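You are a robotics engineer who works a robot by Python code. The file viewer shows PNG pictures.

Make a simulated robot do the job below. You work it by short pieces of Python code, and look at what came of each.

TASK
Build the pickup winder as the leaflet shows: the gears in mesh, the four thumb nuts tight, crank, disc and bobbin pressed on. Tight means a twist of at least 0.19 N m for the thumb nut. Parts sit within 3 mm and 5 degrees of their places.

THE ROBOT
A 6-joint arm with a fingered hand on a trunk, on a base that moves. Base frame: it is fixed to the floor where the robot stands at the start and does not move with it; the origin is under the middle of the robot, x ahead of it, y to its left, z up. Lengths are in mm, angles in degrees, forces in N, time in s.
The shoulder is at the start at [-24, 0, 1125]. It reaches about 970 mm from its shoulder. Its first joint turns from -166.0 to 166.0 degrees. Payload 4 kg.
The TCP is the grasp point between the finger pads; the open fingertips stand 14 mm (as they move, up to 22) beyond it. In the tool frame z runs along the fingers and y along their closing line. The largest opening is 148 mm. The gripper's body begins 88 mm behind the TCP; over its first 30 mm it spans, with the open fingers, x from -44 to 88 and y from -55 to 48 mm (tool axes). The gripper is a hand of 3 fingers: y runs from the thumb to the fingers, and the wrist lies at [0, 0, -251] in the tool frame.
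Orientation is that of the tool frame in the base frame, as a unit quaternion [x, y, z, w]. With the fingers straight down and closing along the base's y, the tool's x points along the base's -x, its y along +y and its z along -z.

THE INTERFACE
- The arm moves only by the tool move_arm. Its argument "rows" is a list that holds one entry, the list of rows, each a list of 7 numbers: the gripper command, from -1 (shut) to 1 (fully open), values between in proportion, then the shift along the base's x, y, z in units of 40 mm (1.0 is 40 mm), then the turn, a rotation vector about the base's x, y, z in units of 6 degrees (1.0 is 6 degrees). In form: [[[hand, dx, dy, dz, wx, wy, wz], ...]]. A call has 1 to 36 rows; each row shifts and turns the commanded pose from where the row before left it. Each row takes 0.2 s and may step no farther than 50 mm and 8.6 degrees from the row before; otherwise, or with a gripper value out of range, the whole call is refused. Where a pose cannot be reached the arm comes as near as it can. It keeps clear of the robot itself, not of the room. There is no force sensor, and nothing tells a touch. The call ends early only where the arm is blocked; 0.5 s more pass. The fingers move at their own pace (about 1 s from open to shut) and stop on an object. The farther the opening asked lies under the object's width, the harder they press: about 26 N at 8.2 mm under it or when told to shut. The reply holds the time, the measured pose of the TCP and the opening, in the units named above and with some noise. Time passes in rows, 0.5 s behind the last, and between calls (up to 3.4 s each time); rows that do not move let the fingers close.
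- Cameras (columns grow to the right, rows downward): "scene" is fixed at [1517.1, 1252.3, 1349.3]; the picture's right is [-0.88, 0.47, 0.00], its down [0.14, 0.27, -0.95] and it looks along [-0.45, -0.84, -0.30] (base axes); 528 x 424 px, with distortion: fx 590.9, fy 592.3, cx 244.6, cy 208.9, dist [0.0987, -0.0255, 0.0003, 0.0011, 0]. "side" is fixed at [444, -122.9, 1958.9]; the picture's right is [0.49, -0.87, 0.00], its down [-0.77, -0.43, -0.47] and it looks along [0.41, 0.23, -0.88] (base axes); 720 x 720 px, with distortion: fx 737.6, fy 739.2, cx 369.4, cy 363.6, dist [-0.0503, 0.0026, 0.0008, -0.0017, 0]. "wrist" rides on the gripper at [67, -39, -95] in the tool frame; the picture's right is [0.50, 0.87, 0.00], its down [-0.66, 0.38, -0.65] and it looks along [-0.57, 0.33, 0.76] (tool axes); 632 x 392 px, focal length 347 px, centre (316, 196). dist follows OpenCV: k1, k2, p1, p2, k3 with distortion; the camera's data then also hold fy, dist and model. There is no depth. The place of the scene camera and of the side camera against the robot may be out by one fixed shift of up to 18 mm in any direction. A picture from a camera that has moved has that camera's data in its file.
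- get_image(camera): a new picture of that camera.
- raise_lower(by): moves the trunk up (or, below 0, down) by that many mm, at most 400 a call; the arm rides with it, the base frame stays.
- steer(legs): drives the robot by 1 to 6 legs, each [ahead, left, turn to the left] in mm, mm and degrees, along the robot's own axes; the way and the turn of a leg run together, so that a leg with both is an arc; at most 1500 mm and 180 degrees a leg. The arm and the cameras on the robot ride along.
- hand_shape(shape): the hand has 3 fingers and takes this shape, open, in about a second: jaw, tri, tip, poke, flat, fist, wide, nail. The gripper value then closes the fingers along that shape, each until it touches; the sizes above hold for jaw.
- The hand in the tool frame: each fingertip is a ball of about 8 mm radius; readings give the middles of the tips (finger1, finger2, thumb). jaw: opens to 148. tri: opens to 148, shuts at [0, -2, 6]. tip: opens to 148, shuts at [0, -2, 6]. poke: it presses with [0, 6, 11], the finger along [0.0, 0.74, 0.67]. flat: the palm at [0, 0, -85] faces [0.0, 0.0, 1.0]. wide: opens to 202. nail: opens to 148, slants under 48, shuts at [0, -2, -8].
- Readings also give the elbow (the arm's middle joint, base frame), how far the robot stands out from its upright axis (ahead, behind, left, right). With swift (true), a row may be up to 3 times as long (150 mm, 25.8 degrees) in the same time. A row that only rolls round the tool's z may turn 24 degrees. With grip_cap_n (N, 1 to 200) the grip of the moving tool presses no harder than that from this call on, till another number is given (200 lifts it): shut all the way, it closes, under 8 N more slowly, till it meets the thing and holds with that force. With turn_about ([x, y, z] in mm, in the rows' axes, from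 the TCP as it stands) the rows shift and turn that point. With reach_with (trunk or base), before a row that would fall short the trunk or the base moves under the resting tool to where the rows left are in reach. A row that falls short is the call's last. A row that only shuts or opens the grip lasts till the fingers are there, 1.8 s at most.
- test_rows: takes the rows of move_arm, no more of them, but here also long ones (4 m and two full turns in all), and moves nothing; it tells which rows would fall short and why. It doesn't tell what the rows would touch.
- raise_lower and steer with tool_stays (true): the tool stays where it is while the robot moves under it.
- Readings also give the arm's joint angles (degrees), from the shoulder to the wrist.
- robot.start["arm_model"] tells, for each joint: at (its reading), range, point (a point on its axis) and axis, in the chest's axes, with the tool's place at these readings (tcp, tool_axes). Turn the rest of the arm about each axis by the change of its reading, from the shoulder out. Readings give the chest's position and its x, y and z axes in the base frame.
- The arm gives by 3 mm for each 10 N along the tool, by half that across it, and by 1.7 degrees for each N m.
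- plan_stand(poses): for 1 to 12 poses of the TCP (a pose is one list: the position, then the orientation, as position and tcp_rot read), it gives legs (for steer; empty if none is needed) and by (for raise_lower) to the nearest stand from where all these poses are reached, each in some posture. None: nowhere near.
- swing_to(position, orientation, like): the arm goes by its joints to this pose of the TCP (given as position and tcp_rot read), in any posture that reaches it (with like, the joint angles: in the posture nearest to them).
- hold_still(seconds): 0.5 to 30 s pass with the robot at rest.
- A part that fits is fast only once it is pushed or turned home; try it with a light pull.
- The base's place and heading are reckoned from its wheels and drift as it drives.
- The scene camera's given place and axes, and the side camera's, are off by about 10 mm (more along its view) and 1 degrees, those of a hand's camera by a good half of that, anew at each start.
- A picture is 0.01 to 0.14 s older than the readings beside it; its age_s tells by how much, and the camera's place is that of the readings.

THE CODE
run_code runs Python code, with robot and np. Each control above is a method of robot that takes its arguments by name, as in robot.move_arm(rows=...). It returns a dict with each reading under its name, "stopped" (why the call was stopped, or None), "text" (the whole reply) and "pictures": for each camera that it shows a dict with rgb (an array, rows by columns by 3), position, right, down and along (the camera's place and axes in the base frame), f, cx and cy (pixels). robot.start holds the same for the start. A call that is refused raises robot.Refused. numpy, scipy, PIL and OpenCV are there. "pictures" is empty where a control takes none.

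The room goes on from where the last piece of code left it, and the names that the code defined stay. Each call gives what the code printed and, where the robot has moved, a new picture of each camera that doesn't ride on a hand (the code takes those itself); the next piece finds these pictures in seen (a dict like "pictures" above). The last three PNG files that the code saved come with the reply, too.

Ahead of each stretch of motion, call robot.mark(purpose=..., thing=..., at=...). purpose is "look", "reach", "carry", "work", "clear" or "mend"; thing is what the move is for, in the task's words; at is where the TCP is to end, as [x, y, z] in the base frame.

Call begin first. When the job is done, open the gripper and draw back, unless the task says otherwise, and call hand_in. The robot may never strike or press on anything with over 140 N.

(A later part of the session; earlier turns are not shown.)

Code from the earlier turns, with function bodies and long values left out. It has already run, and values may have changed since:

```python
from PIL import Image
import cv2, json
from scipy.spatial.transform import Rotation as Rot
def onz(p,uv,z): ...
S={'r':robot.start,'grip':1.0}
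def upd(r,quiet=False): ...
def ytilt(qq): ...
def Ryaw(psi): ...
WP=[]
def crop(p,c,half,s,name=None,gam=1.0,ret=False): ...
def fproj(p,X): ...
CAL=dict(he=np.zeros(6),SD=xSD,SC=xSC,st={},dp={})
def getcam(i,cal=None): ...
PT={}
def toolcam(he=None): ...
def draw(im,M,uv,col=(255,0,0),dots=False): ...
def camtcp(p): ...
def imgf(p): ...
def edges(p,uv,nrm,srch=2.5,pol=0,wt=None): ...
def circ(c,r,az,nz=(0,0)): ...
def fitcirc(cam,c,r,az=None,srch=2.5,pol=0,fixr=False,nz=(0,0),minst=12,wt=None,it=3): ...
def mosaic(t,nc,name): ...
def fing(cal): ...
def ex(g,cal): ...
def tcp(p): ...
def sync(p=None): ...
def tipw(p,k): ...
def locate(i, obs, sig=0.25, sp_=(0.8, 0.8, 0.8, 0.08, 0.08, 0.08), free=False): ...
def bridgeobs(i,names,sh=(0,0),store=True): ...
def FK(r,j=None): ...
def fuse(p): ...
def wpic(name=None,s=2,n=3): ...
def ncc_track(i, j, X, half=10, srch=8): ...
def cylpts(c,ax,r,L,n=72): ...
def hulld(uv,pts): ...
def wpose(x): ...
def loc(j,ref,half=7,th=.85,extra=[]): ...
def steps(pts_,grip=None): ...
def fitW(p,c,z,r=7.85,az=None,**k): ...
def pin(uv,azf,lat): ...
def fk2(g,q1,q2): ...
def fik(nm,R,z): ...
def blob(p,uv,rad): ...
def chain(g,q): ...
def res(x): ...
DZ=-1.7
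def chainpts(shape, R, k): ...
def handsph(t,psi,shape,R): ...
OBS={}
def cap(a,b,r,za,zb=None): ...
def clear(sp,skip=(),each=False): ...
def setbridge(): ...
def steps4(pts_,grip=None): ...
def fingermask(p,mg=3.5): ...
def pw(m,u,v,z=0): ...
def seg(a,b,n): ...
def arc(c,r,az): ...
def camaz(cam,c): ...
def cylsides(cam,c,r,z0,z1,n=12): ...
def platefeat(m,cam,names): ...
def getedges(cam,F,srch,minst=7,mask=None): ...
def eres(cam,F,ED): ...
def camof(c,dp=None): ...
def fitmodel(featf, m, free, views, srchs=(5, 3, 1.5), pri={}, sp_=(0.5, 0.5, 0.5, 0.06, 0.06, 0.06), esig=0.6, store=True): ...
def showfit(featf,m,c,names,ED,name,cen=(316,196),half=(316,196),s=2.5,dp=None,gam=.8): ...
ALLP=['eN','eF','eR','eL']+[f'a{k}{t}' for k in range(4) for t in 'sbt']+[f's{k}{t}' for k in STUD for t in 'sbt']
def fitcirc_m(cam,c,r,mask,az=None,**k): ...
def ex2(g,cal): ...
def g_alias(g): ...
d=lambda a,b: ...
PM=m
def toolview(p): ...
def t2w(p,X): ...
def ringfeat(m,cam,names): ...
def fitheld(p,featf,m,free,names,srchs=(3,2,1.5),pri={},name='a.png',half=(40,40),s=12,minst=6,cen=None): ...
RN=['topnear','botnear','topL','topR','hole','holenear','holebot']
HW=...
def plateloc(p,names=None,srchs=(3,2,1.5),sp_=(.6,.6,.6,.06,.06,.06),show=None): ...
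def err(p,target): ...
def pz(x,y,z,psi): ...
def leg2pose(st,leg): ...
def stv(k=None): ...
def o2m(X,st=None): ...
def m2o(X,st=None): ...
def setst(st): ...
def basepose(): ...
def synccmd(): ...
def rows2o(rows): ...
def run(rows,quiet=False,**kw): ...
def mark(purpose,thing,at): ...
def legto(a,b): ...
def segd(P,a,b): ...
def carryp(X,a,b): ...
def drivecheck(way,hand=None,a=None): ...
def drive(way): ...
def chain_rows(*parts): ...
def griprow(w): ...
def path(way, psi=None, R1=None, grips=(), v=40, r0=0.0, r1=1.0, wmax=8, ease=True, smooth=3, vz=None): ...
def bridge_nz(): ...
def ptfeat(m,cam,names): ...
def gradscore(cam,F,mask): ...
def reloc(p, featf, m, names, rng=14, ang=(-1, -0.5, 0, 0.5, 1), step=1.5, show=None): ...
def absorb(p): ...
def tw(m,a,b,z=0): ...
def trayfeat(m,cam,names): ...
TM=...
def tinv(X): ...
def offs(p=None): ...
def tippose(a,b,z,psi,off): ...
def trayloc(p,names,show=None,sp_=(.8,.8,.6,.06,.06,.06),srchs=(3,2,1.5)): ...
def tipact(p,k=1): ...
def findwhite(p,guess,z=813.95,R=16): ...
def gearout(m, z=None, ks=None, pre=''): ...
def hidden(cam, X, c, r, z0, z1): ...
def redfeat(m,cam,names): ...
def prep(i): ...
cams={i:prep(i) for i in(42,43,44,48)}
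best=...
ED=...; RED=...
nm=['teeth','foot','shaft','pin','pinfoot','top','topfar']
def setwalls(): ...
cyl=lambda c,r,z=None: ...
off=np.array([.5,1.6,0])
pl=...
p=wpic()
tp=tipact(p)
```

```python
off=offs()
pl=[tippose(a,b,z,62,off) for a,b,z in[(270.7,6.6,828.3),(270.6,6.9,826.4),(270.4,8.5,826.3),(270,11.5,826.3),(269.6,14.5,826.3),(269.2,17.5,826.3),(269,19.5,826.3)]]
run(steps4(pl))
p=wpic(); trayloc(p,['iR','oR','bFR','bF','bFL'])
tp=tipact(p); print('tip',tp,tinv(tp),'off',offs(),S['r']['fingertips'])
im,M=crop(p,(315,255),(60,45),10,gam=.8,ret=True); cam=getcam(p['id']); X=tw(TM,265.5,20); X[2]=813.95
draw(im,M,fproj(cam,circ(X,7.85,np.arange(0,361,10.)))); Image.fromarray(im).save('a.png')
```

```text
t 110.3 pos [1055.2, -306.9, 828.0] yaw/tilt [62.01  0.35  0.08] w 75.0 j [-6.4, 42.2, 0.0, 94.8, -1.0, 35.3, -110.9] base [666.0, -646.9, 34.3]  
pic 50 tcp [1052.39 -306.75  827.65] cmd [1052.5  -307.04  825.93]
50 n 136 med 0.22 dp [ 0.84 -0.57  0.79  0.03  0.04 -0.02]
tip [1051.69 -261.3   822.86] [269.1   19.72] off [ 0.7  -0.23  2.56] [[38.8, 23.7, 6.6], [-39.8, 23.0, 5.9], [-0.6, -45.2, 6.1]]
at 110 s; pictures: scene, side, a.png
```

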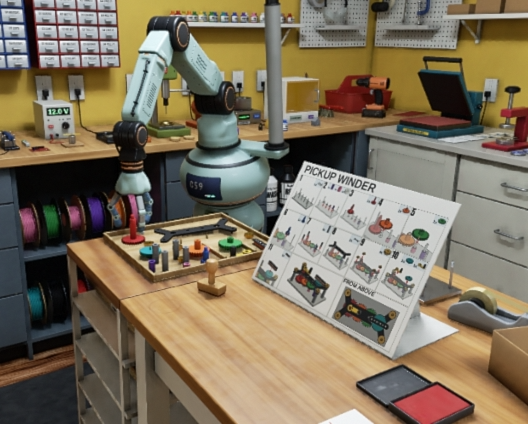

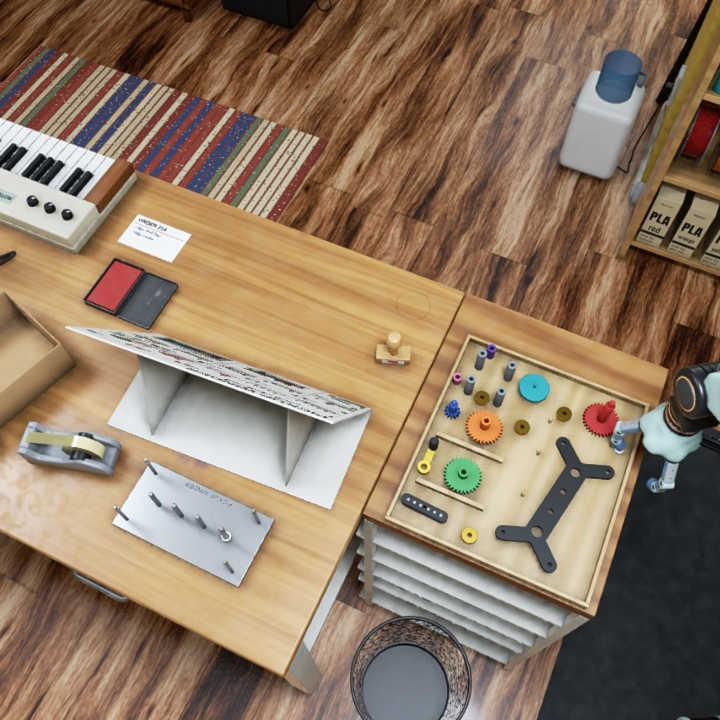

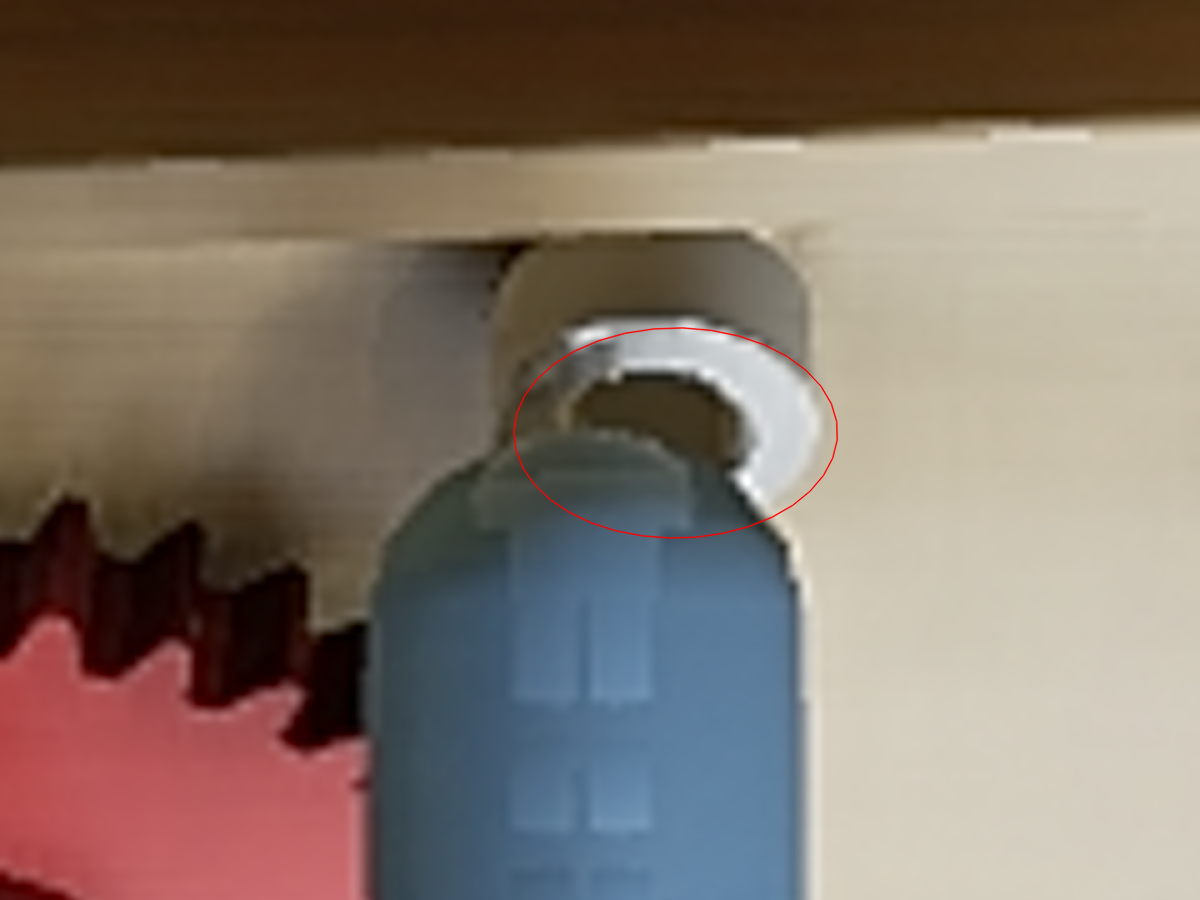

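```python
f=fitW(p,tw(TM,266.3,19.6),813.95,az=np.arange(150,300,6.),srch=2); ab=tinv(f['c']); print(ab)
off=np.array([.8,.3,.4]); a,b=ab[0]+1.5,ab[1]-5.4
pl=[tippose(x_,y_,z,ps,off) for x_,y_,z,ps in[(269,19,829.5,62),(a+.3,b+2,831,63),(a,b,830,64),(a,b,826.6,64),(a-.3,b+2,826.5,64),(a-.8,b+5.5,826.5,64),(a-1.3,b+9,826.5,64),(a-1.8,b+12.5,826.5,64),(a-2.2,b+15.5,826.5,64)]]
run(steps4(pl))
p=wpic(); trayloc(p,['iR','oR','bFR','bF','bFL'])
tp=tipact(p); print('tip',tp,tinv(tp),'off',offs(),S['r']['fingertips'])
im,M=crop(p,(315,255),(60,45),10,gam=.8,ret=True); cam=getcam(p['id']); X=tw(TM,264,33); X[2]=813.95
draw(im,M,fproj(cam,circ(X,7.85,np.arange(0,361,10.)))); Image.fromarray(im).save('a.png')
```

```text
circle [1049.24 -261.71  813.95] r 8.01 rms 0.07 n 25 rel tcp [ -3.96  45.56 -14.53]
[266.62  19.52]
t 112.3 pos [1052.7, -297.4, 829.3] yaw/tilt [63.76  0.29  0.18] w 74.3 j [-7.3, 42.7, 0.0, 93.5, -1.0, 36.0, -111.8] base [666.0, -646.9, 34.3]  
pic 51 tcp [1050.69 -296.13  828.42] cmd [1050.2  -296.93  826.1 ]
51 n 129 med 0.21 dp [ 0.48 -0.98  0.08 -0.    0.03 -0.01]
tip [1047.91 -251.88  822.63] [266.17  29.43] off [ 0.93 -0.2   2.39] [[38.8, 23.7, 6.6], [-39.1, 22.9, 6.2], [-0.6, -45.2, 6.1]]
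at 112 s; pictures: scene, side, a.png
```

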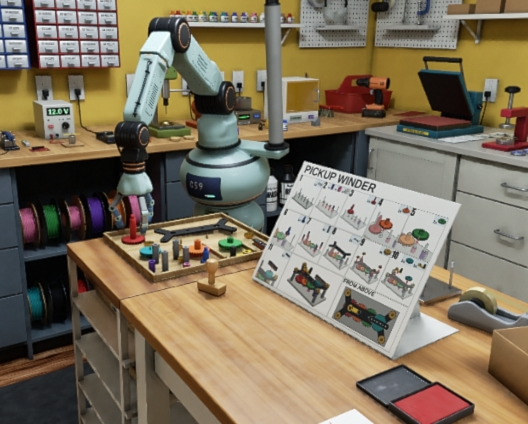

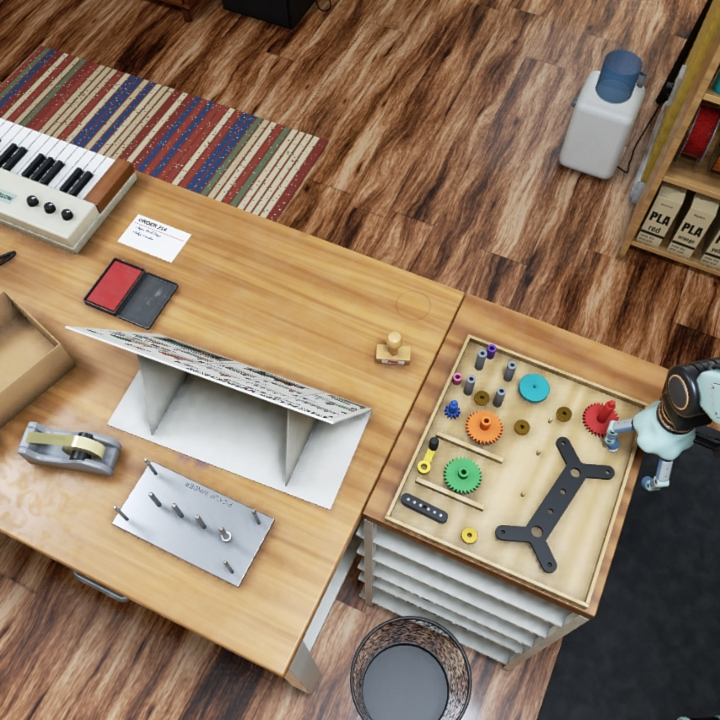

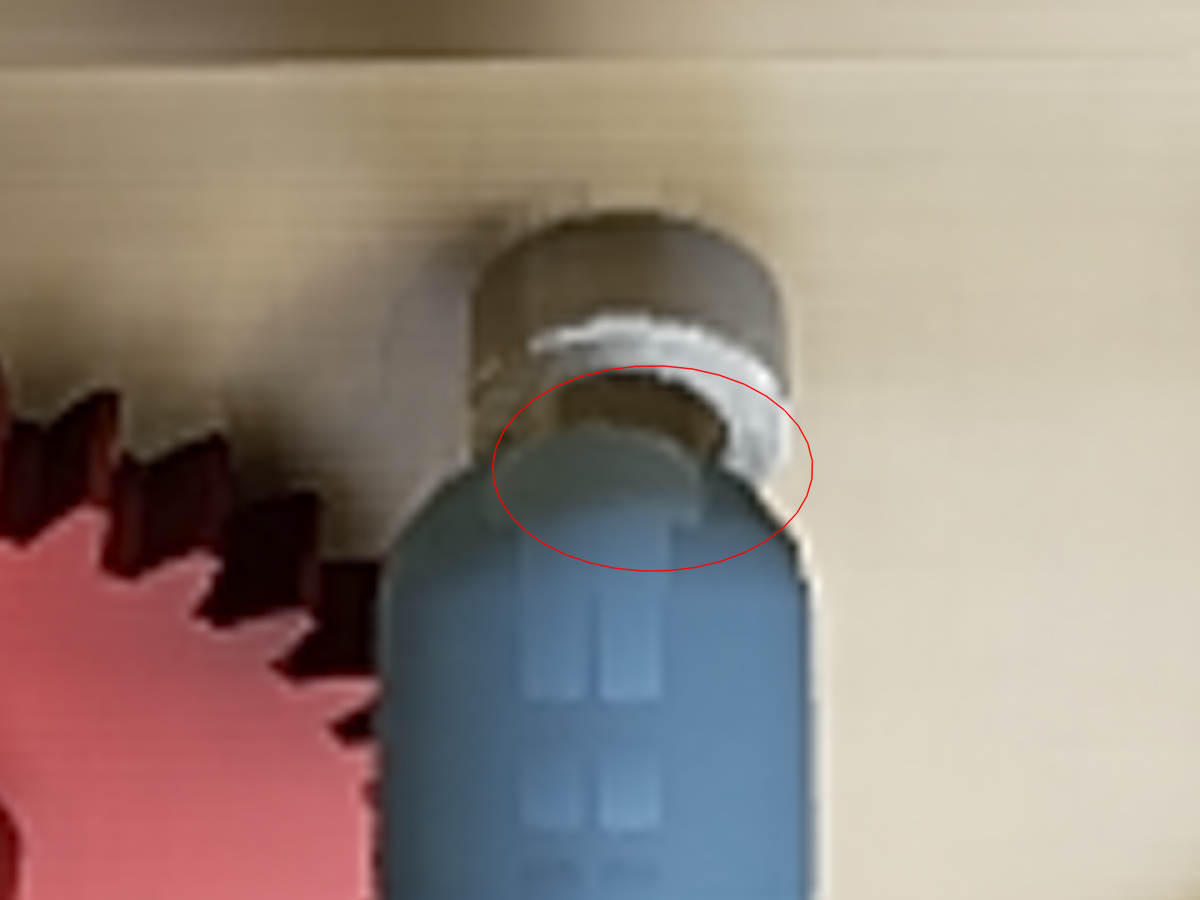

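```python
f=fitW(p,tw(TM,265,29.8),813.95,az=np.arange(170,300,6.),srch=2); ab=tinv(f['c']); print(ab); PT['wash1']=f['c'].copy()
X=f['c'].copy(); off=np.array([.8,.5,.3]); c=S['cp'].copy()
mark('reach','white spacer',(X[0],X[1],806))
rows=chain_rows(lambda:steps([c+[0,0,4]]),lambda:path([c+[0,0,14],[X[0]-off[0],X[1]-off[1]-8,841],[X[0]-off[0],X[1]-off[1],838]],psi=65,v=12,grips=[(0.1,23)]),lambda:steps([[X[0]-off[0],X[1]-off[1],z] for z in(835,831,827,824)]))
run(rows,grip_cap_n=30)
p=wpic(); trayloc(p,['iR','oR','bFR','bF','bFL'])
f=fitW(p,X,813.95,az=np.arange(235,320,4.),srch=2); print(tinv(f['c']),offs(),S['r']['fingertips'])
im,M=crop(p,(315,195),(90,70),7,gam=.8,ret=True); draw(im,M,fproj(getcam(p['id']),circ(f['c'],7.85,np.arange(0,361,10.)))); Image.fromarray(im).save('a.png')
```

```text
circle [1046.73 -252.34  813.95] r 7.32 rms 0.15 n 22 rel tcp [ -4.41  44.78 -14.54]
[264.95  29.08]
t 115.0 pos [1050.3, -253.0, 826.1] yaw/tilt [64.84  0.19  0.12] w 22.7 j [-11.0, 46.2, 0.0, 86.5, -1.9, 39.8, -108.4] base [666.0, -646.9, 34.3]  
pic 52 tcp [1046.4  -251.59  824.64] cmd [1045.93 -252.84  824.  ]
52 n 113 med 0.24 dp [-0.19 -0.22  0.18 -0.   -0.    0.01]
circle [1047.81 -254.81  813.95] r 6.05 rms 0.20 n 13 rel tcp [  1.62  -3.   -10.88]
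[265.81  26.52] [0.27 1.03 0.83] [[16.2, 9.5, -8.1], [-16.8, 9.8, -7.4], [-0.5, -19.0, -8.4]]
at 115 s; pictures: scene, side, a.png
```

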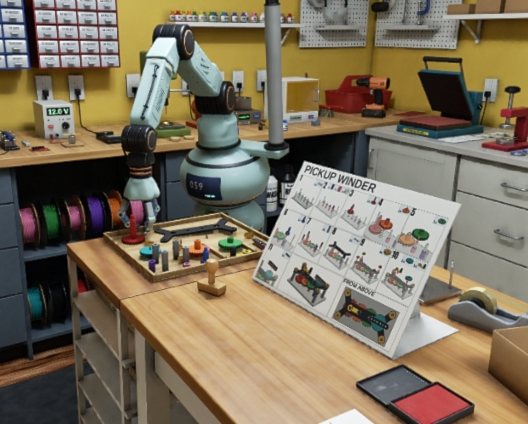

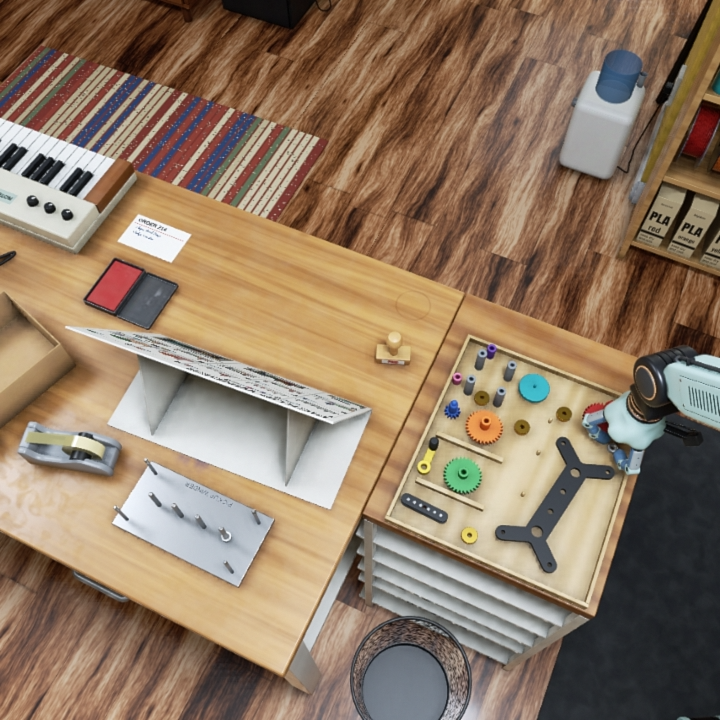

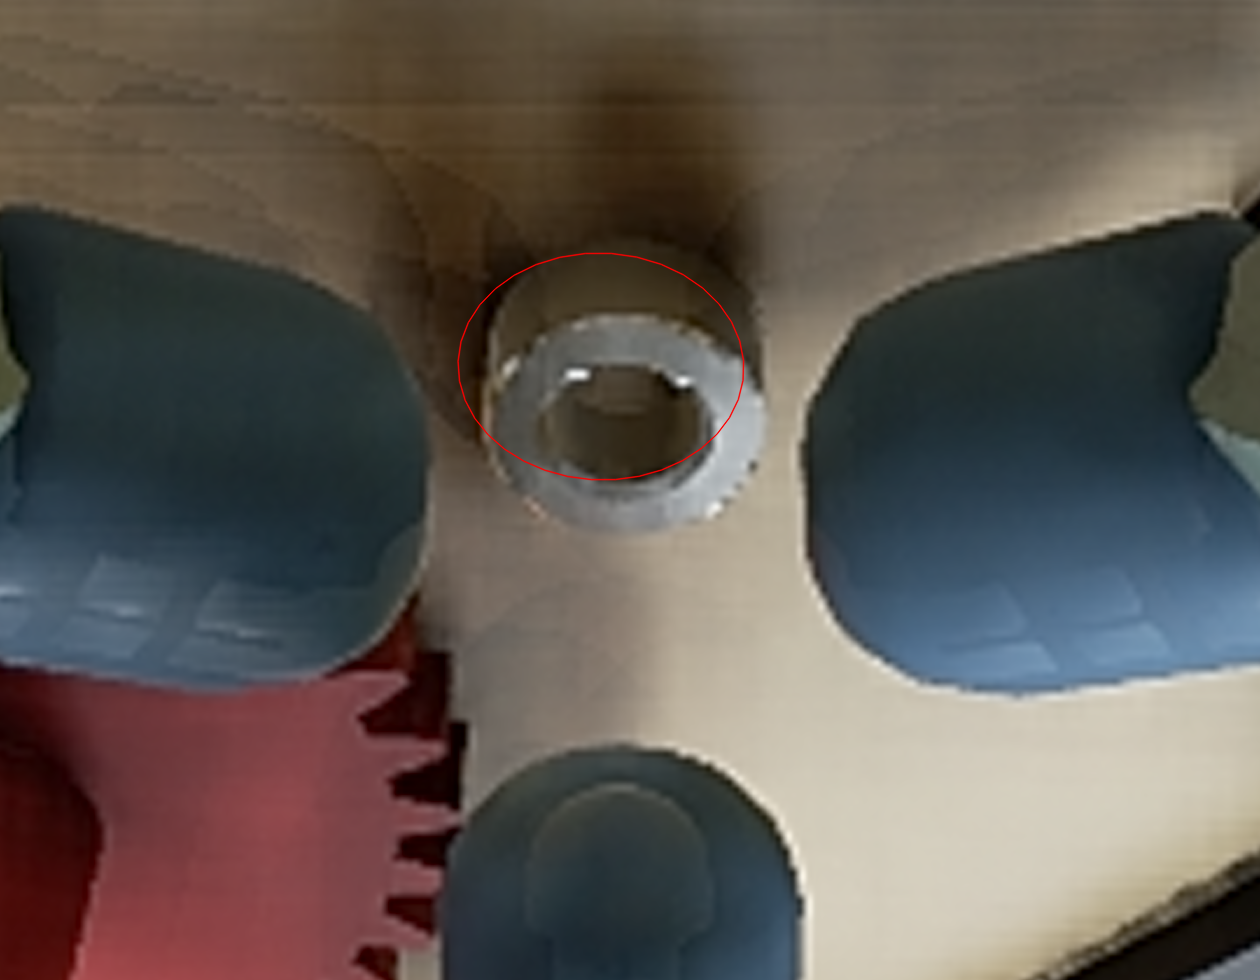

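```python
g=onz(getcam(p['id']),(313.4,185.3),813.95); f=fitW(p,g,813.95,srch=1.5); print(tinv(f['c']))
X=f['c'].copy(); off=offs(); X[:2]+=0.4*np.array([np.cos(np.radians(95)),np.sin(np.radians(95))])
print(clear(handsph([X[0],X[1],805.5],65,'nail',19),each=True))
if np.linalg.norm(X[:2]-tcp(p)[0][:2])<3 and f['r']>7.3:
    run(steps([[X[0]-off[0],X[1]-off[1],z] for z in(821,816,811,807,804.5,803.8)]))
    p=wpic(); trayloc(p,['iR','oR','bFR','bF','bFL']); print(tcp(p)[0],offs(),S['r']['fingertips'])
    crop(p,(315,205),(90,70),7,'a.png',gam=.7)
```

```text
circle [1046.26 -250.91  813.95] r 7.87 rms 0.22 n 57 rel tcp [  0.07   0.9  -10.88]
[264.61  30.55]
{'wallR': np.float64(1.1), 'red': np.float64(1.5), 'bridge': np.float64(1.6), 'nut3': np.float64(31.6)}
t 116.4 pos [1048.5, -251.7, 804.8] yaw/tilt [64.84  0.19  0.12] w 23.1 j [-11.0, 48.4, 0.0, 85.8, -2.0, 38.3, -108.3] base [666.0, -646.9, 34.3]  
pic 53 tcp [1046.06 -251.24  805.16] cmd [1045.96 -251.54  803.8 ]
53 n 86 med 0.26 dp [ 0.12 -0.1   0.24  0.01  0.01 -0.02]
[1046.2  -251.33  805.41] [0.24 0.21 1.61] [[16.2, 9.5, -8.1], [-16.8, 9.8, -7.4], [-0.5, -19.0, -8.4]]
at 116 s; pictures: scene, side, a.png
```

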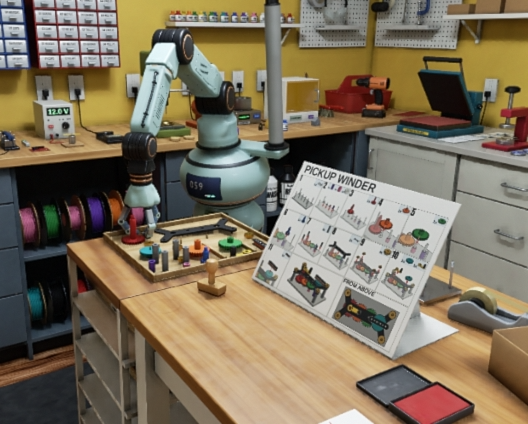

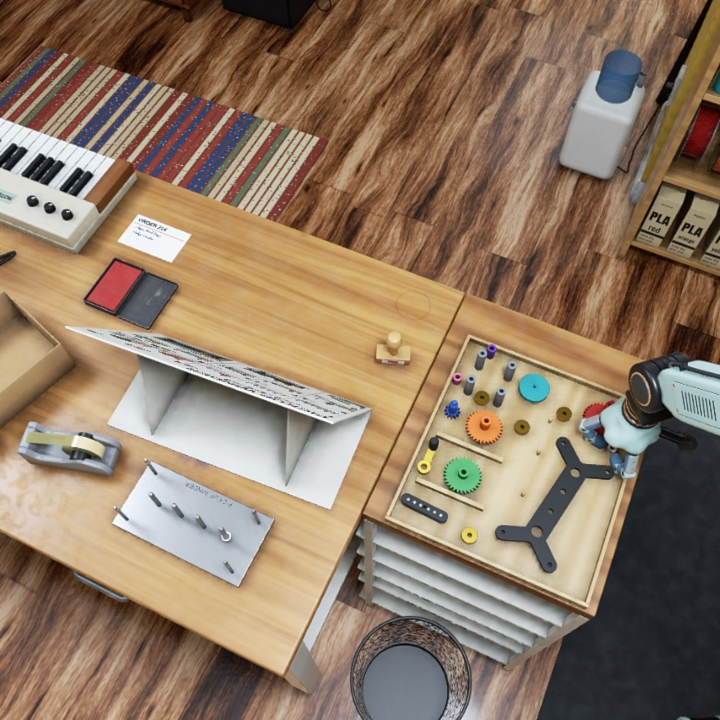

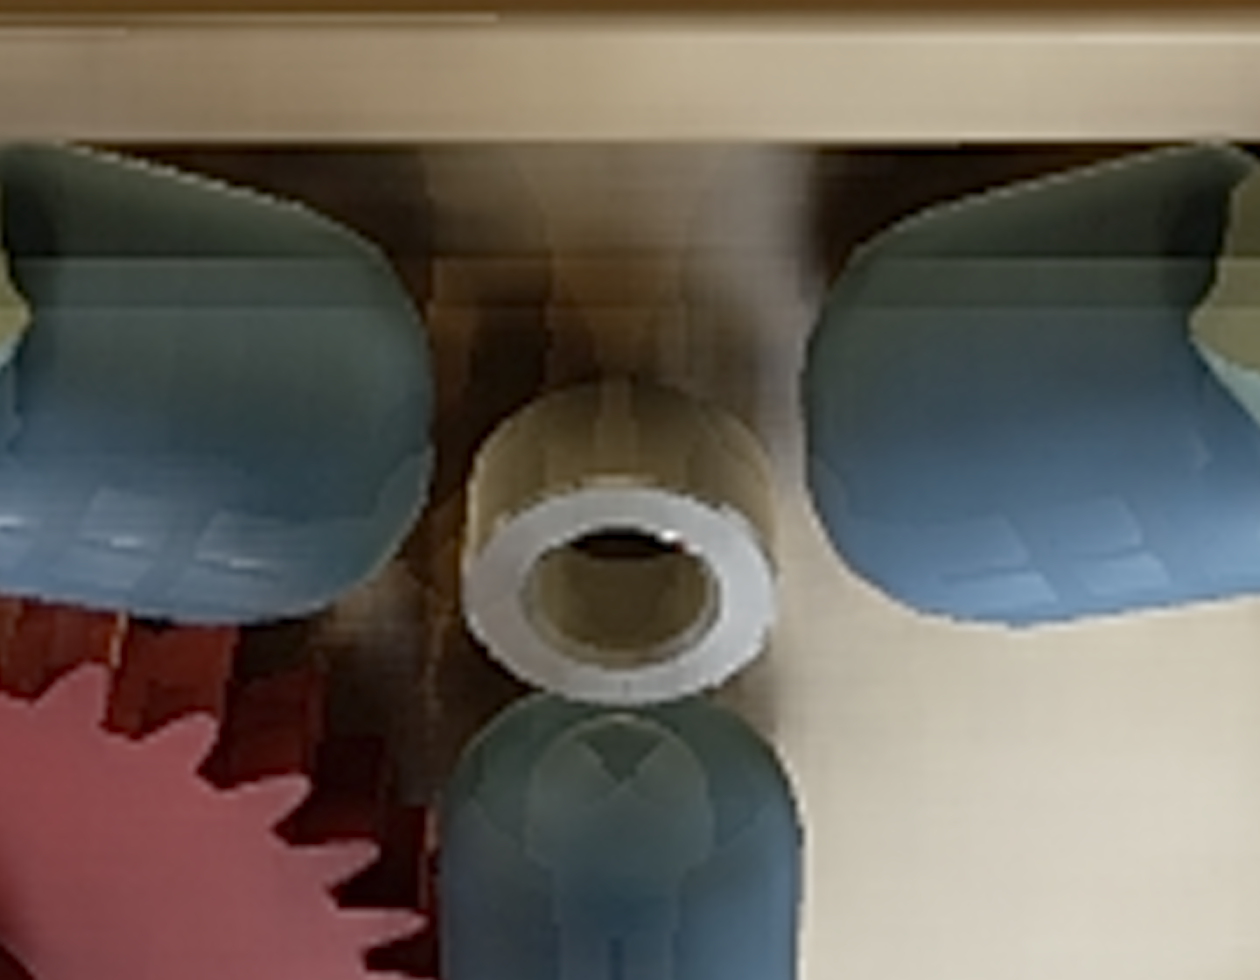

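```python
run(griprow(None),grip_cap_n=5)
mark('carry','white spacer',(595.4,272.7,812))
c=S['cp'].copy(); run(steps([c+[0,0,z] for z in(4,11,19,27,35)]))
p=wpic(); print(S['r']['fingertips'],HW); crop(p,(315,205),(60,50),9,'a.png',gam=.7)
```

```text
t 117.1 pos [1048.5, -251.7, 805.3] yaw/tilt [64.84  0.35  0.09] w 11.2 j [-11.0, 48.4, 0.0, 85.8, -2.0, 38.3, -108.4] base [666.0, -646.9, 34.3]  
t 118.5 pos [1047.0, -253.1, 839.9] yaw/tilt [64.84  0.25  0.03] w 13.4 j [-11.1, 44.3, 0.0, 87.3, -1.9, 40.8, -108.4] base [666.0, -646.9, 34.3]  
pic 54 tcp [1044.27 -252.55  839.77] cmd [1045.96 -251.54  838.8 ]
[[12.5, 6.3, -8.9], [-12.3, 6.7, -9.2], [0.1, -13.9, -8.9]] {'x': np.float64(0.5635419362210986), 'y': np.float64(0.5538878142934232), 'z': 8.350000000000023, 'r': np.float64(8.18348957870343), 'ri': np.float64(4.451427478284375), 'H': np.float64(7.439817401330575), 'tx': 0, 'ty': 0}
at 119 s; pictures: scene, side, a.png
```

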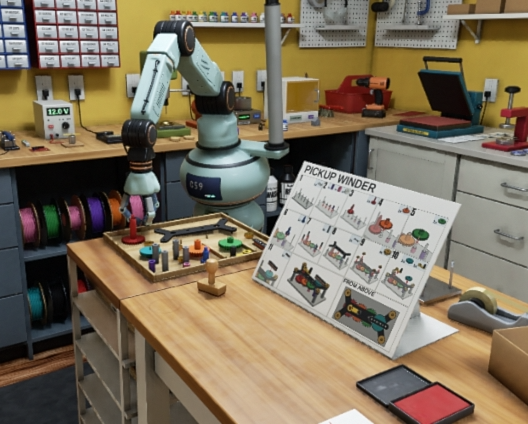

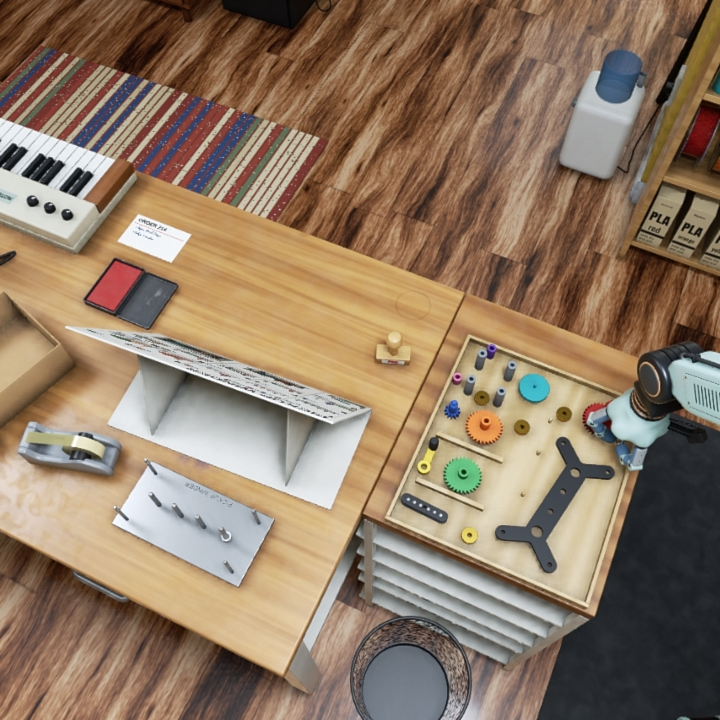

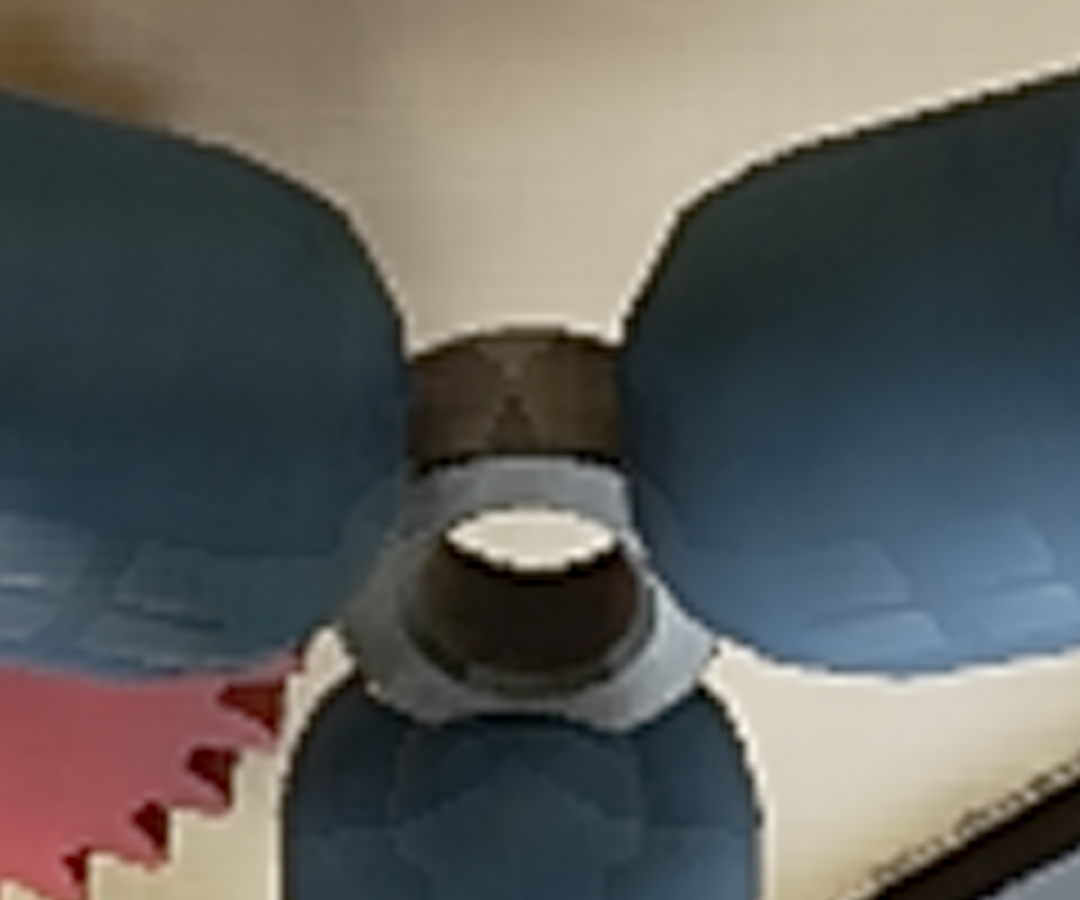

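```python
c=S['cp'].copy()
run(path([[c[0]-2,c[1],895],[1035,-215,925]],psi=34.6,v=25,r0=.3))
drive([(262,-470,34),(222,-190,34)])
p=wpic()
reloc(p,platefeat,PM,ALLP,rng=10,show='a.png')
```

```text
t 120.4 pos [1037.1, -214.9, 926.7] yaw/tilt [34.8  -0.18  0.18] w 13.3 j [-14.8, 39.0, 0.0, 81.0, -2.6, 52.9, -74.5] base [666.0, -646.9, 34.3]  
legs [[-234.0, 369.0, -0.0], [123.0, 254.0, 0.0]] bin 270 cart 340 table 347 | hand-leaflet 149 hand ends [596. 239. 925.]
t 126.7 pos [594.6, 240.5, 925.7] yaw/tilt [35.02 -0.    0.  ] w 13.4 j [-14.7, 38.9, 0.0, 81.1, -2.6, 52.8, -74.7] base [221.7, -192.4, 33.8]  
base [ 219.12 -189.34   33.66] cp [595.55 237.32 925.  ] read [593.08 242.64 925.7 ] psi cmd [34.1 -0.   0. ]
pic 55 tcp [593.22 242.79 926.87] cmd [595.55 237.32 925.  ]
55 n 269 med 0.22 dp [ 0.87  0.51 -0.56 -0.1   0.08  0.24]
55 n 265 med 0.21 dp [-0.   -0.01 -0.56 -0.09  0.08 -0.  ]
st [-3.04  0.69  0.1 ] base [ 219.01 -192.77   33.9 ] tcp [591.13 240.79 926.14] cmd [593.62 235.5  925.  ]
at 127 s; pictures: scene, side, a.png
```

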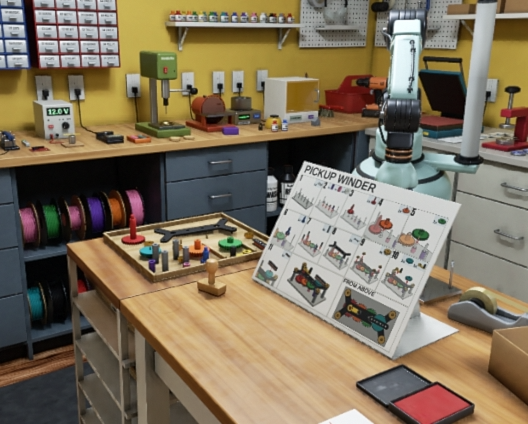

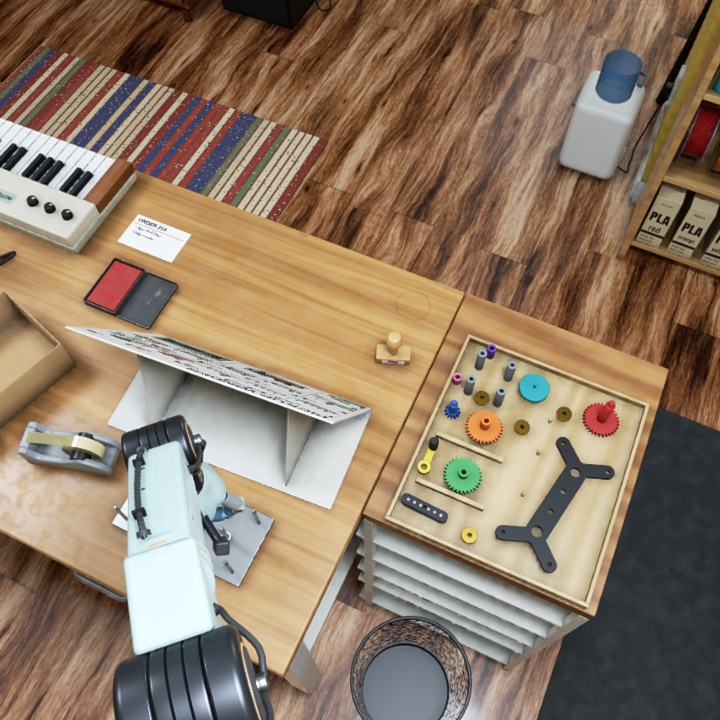

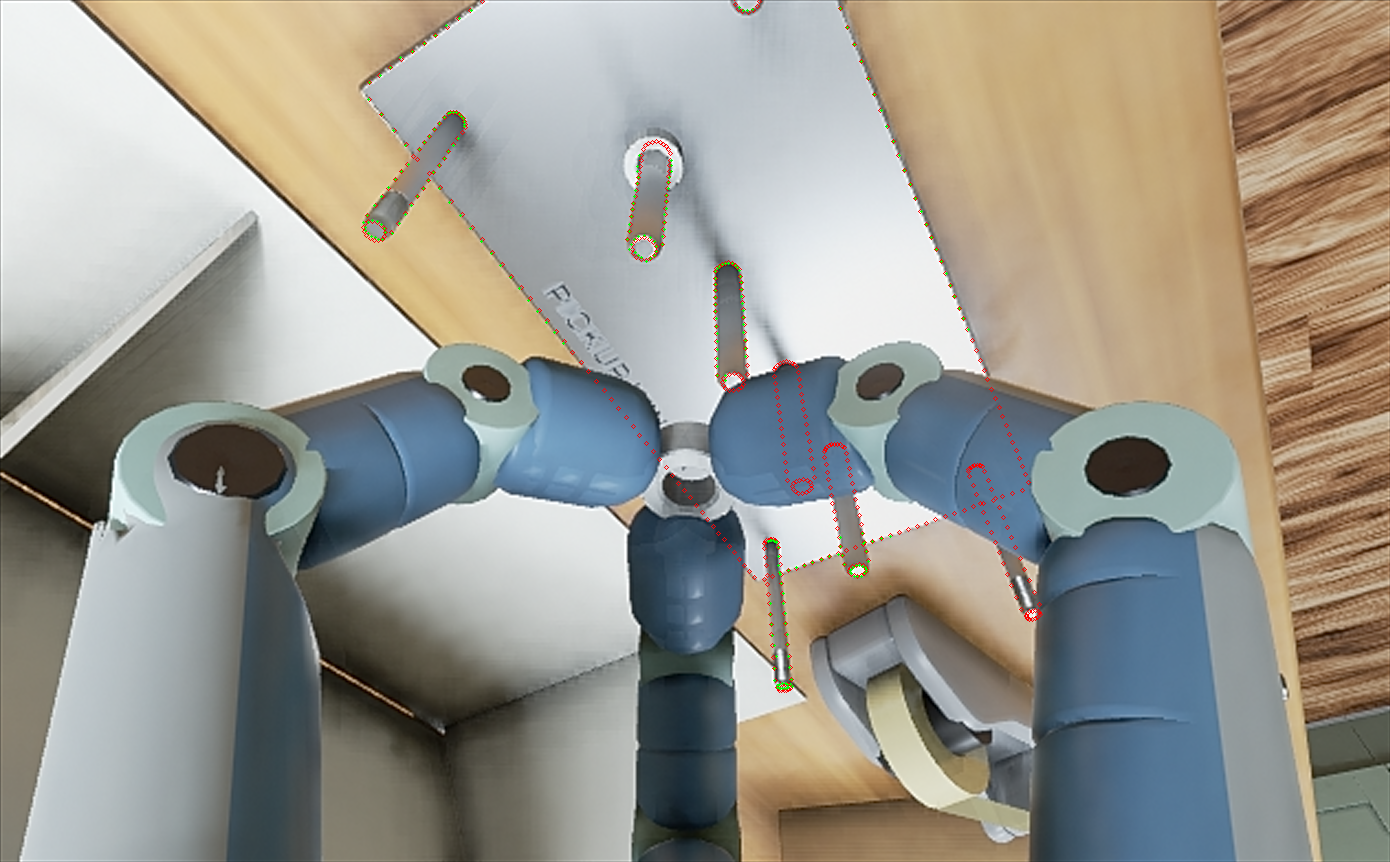

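```python
def drive(way):
    legs=drivecheck(way); st=stv().copy(); r=robot.steer(legs=legs); upd(r); S['stand']=max(list(CAL['st'])+[S['stand']])+1; CAL['st'][S['stand']]=st
    old=S['cR']; synccmd(); d=(S['cR']*old.inv()).as_rotvec(degrees=True); S['cR']=Rot.from_euler('z',d[2],degrees=True)*old
    print('base',basepose(),'cp',S['cp'],'psi cmd',ytilt(S['cR'].as_quat()))
    if r['stopped']: print(r['text'])
    return r
S['cp']=tcp(p)[0].copy(); S['cR']=Ryaw(35.02+stv()[2])
HW2=fitheld(p,ringfeat,HW,['x','y','z'],RN,pri={'z':.7},name='b.png',half=(25,25),s=16)
HOLD=np.array([HW2['x']-.1,HW2['y']-.05,HW2['z']-7.7]); print(HOLD)
A1=pw(PM,-21,0,PM['h1'])
def hover(p,target,dz):
    # commanded point at which the held thing's bottom is dz over the target
    return S['cp']+np.array(target)+[0,0,dz]-t2w(p,HOLD)
g=hover(p,A1,4.5); run(path([[g[0],g[1],g[2]+25],g],v=16))
p=wpic(); plateloc(p); err(p,A1); crop(p,(314,205),(45,45),10,'a.png',gam=.6)
```

```text
held {'x': 1.61, 'y': 0.81, 'z': 8.36} n 53 med 0.17
[1.51 0.76 0.66]
t 128.3 pos [599.3, 272.0, 872.9] yaw/tilt [35.02 -0.03  0.11] w 13.1 j [-16.1, 47.5, 0.0, 74.2, -2.8, 51.2, -73.2] base [221.6, -192.0, 33.8]  
pic 56 tcp [595.23 271.84 871.55] cmd [594.59 271.22 870.55]
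56 n 248 med 0.19 dp [ 0.3  -0.53 -0.1  -0.07 -0.   -0.03]
tcp [595.57 271.17 871.36] to go [-0.98  0.05 -5.31]
at 128 s; pictures: scene, side, b.png, a.png
```

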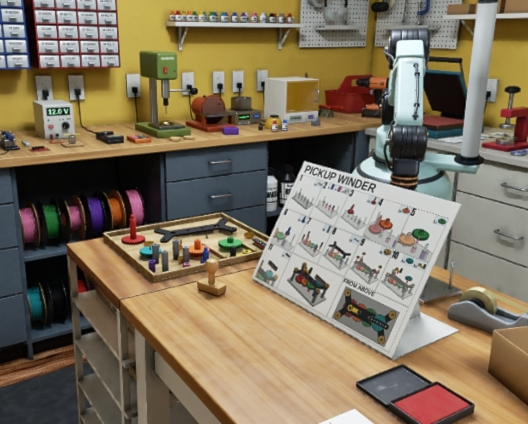

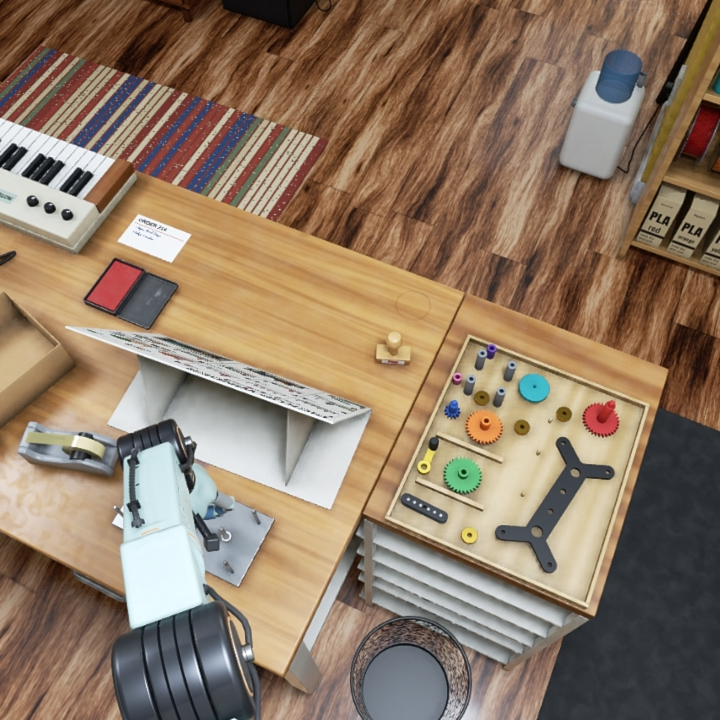

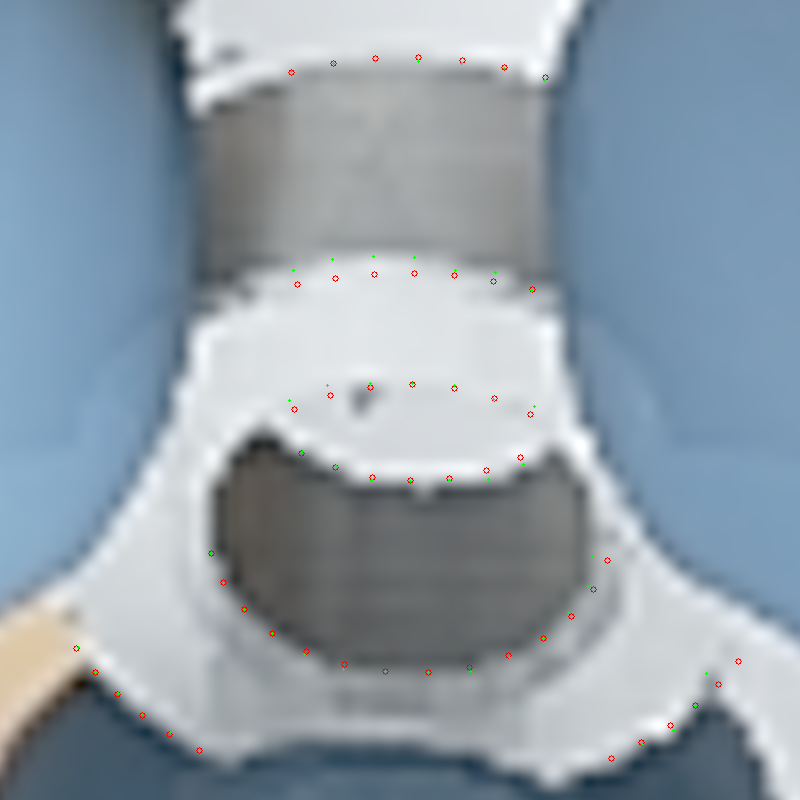

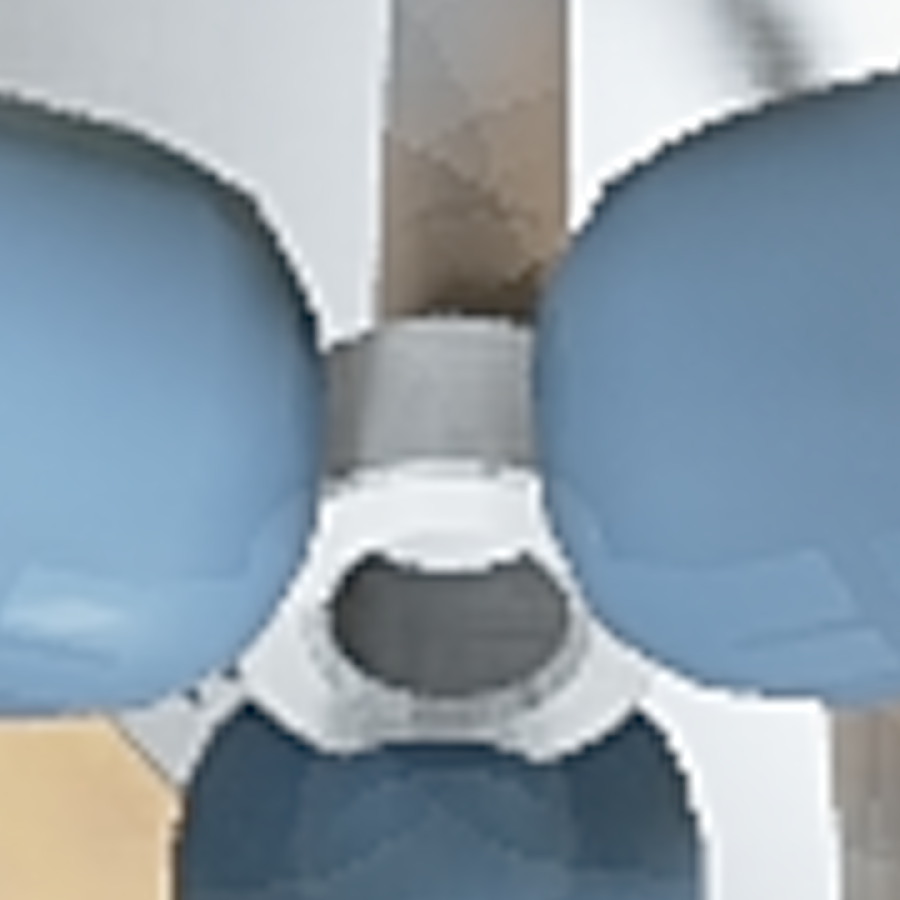

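```python
def thread(p,target,depth=3.5,n=5,bias=(0,0)):
    e=np.array(target)-t2w(p,HOLD); c=S['cp']+[e[0]+bias[0],e[1]+bias[1],0]; D=-e[2]+depth
    run(steps([c-[0,0,D*s] for s in np.linspace(0,1,n+1)[1:]-np.r_[.07,np.zeros(n-1)]]))
thread(p,A1,depth=4.5,bias=(-.2,0))
p=wpic(); plateloc(p); e=err(p,A1); crop(p,(314,205),(45,45),10,'a.png',gam=.6)
m=fitheld(p,ringfeat,HW2,['x','y','z'],RN,pri={'z':.7},name=None)
if e[2]>3 and np.hypot(m['x']-HW2['x'],m['y']-HW2['y'])<1.2:
    run(path([[S['cp'][0]+e[0]-.4,S['cp'][1]+e[1],810.6]],v=11))
    p=wpic('b.png'); plateloc(p); err(p,pw(PM,-21,0,0))
```

```text
t 129.6 pos [597.5, 272.3, 860.4] yaw/tilt [35.02 -0.03  0.11] w 13.1 j [-16.2, 48.3, 0.0, 74.5, -2.9, 50.1, -72.9] base [221.6, -192.0, 33.8]  
pic 57 tcp [592.98 271.87 860.52] cmd [593.41 271.27 860.73]
57 n 244 med 0.22 dp [ 0.76 -0.18  0.02 -0.08 -0.01  0.03]
tcp [593.72 271.59 860.46] to go [ 0.87 -0.37  5.59]
held {'x': 2.17, 'y': 0.65, 'z': 8.37} n 49 med 0.25
t 131.4 pos [597.4, 271.5, 812.2] yaw/tilt [35.02 -0.03  0.11] w 12.5 j [-16.0, 53.3, 0.0, 73.5, -3.0, 46.1, -72.9] base [221.6, -192.0, 33.8]  
pic 58 tcp [593.58 271.81 811.78] cmd [593.88 270.89 810.6 ]
58 n 150 med 0.23 dp [ 0.44 -0.1   0.03 -0.09  0.04 -0.  ]
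tcp [593.96 271.57 811.68] to go [ 0.63 -0.36 -1.34]
at 131 s; pictures: scene, side, a.png, b.png
```

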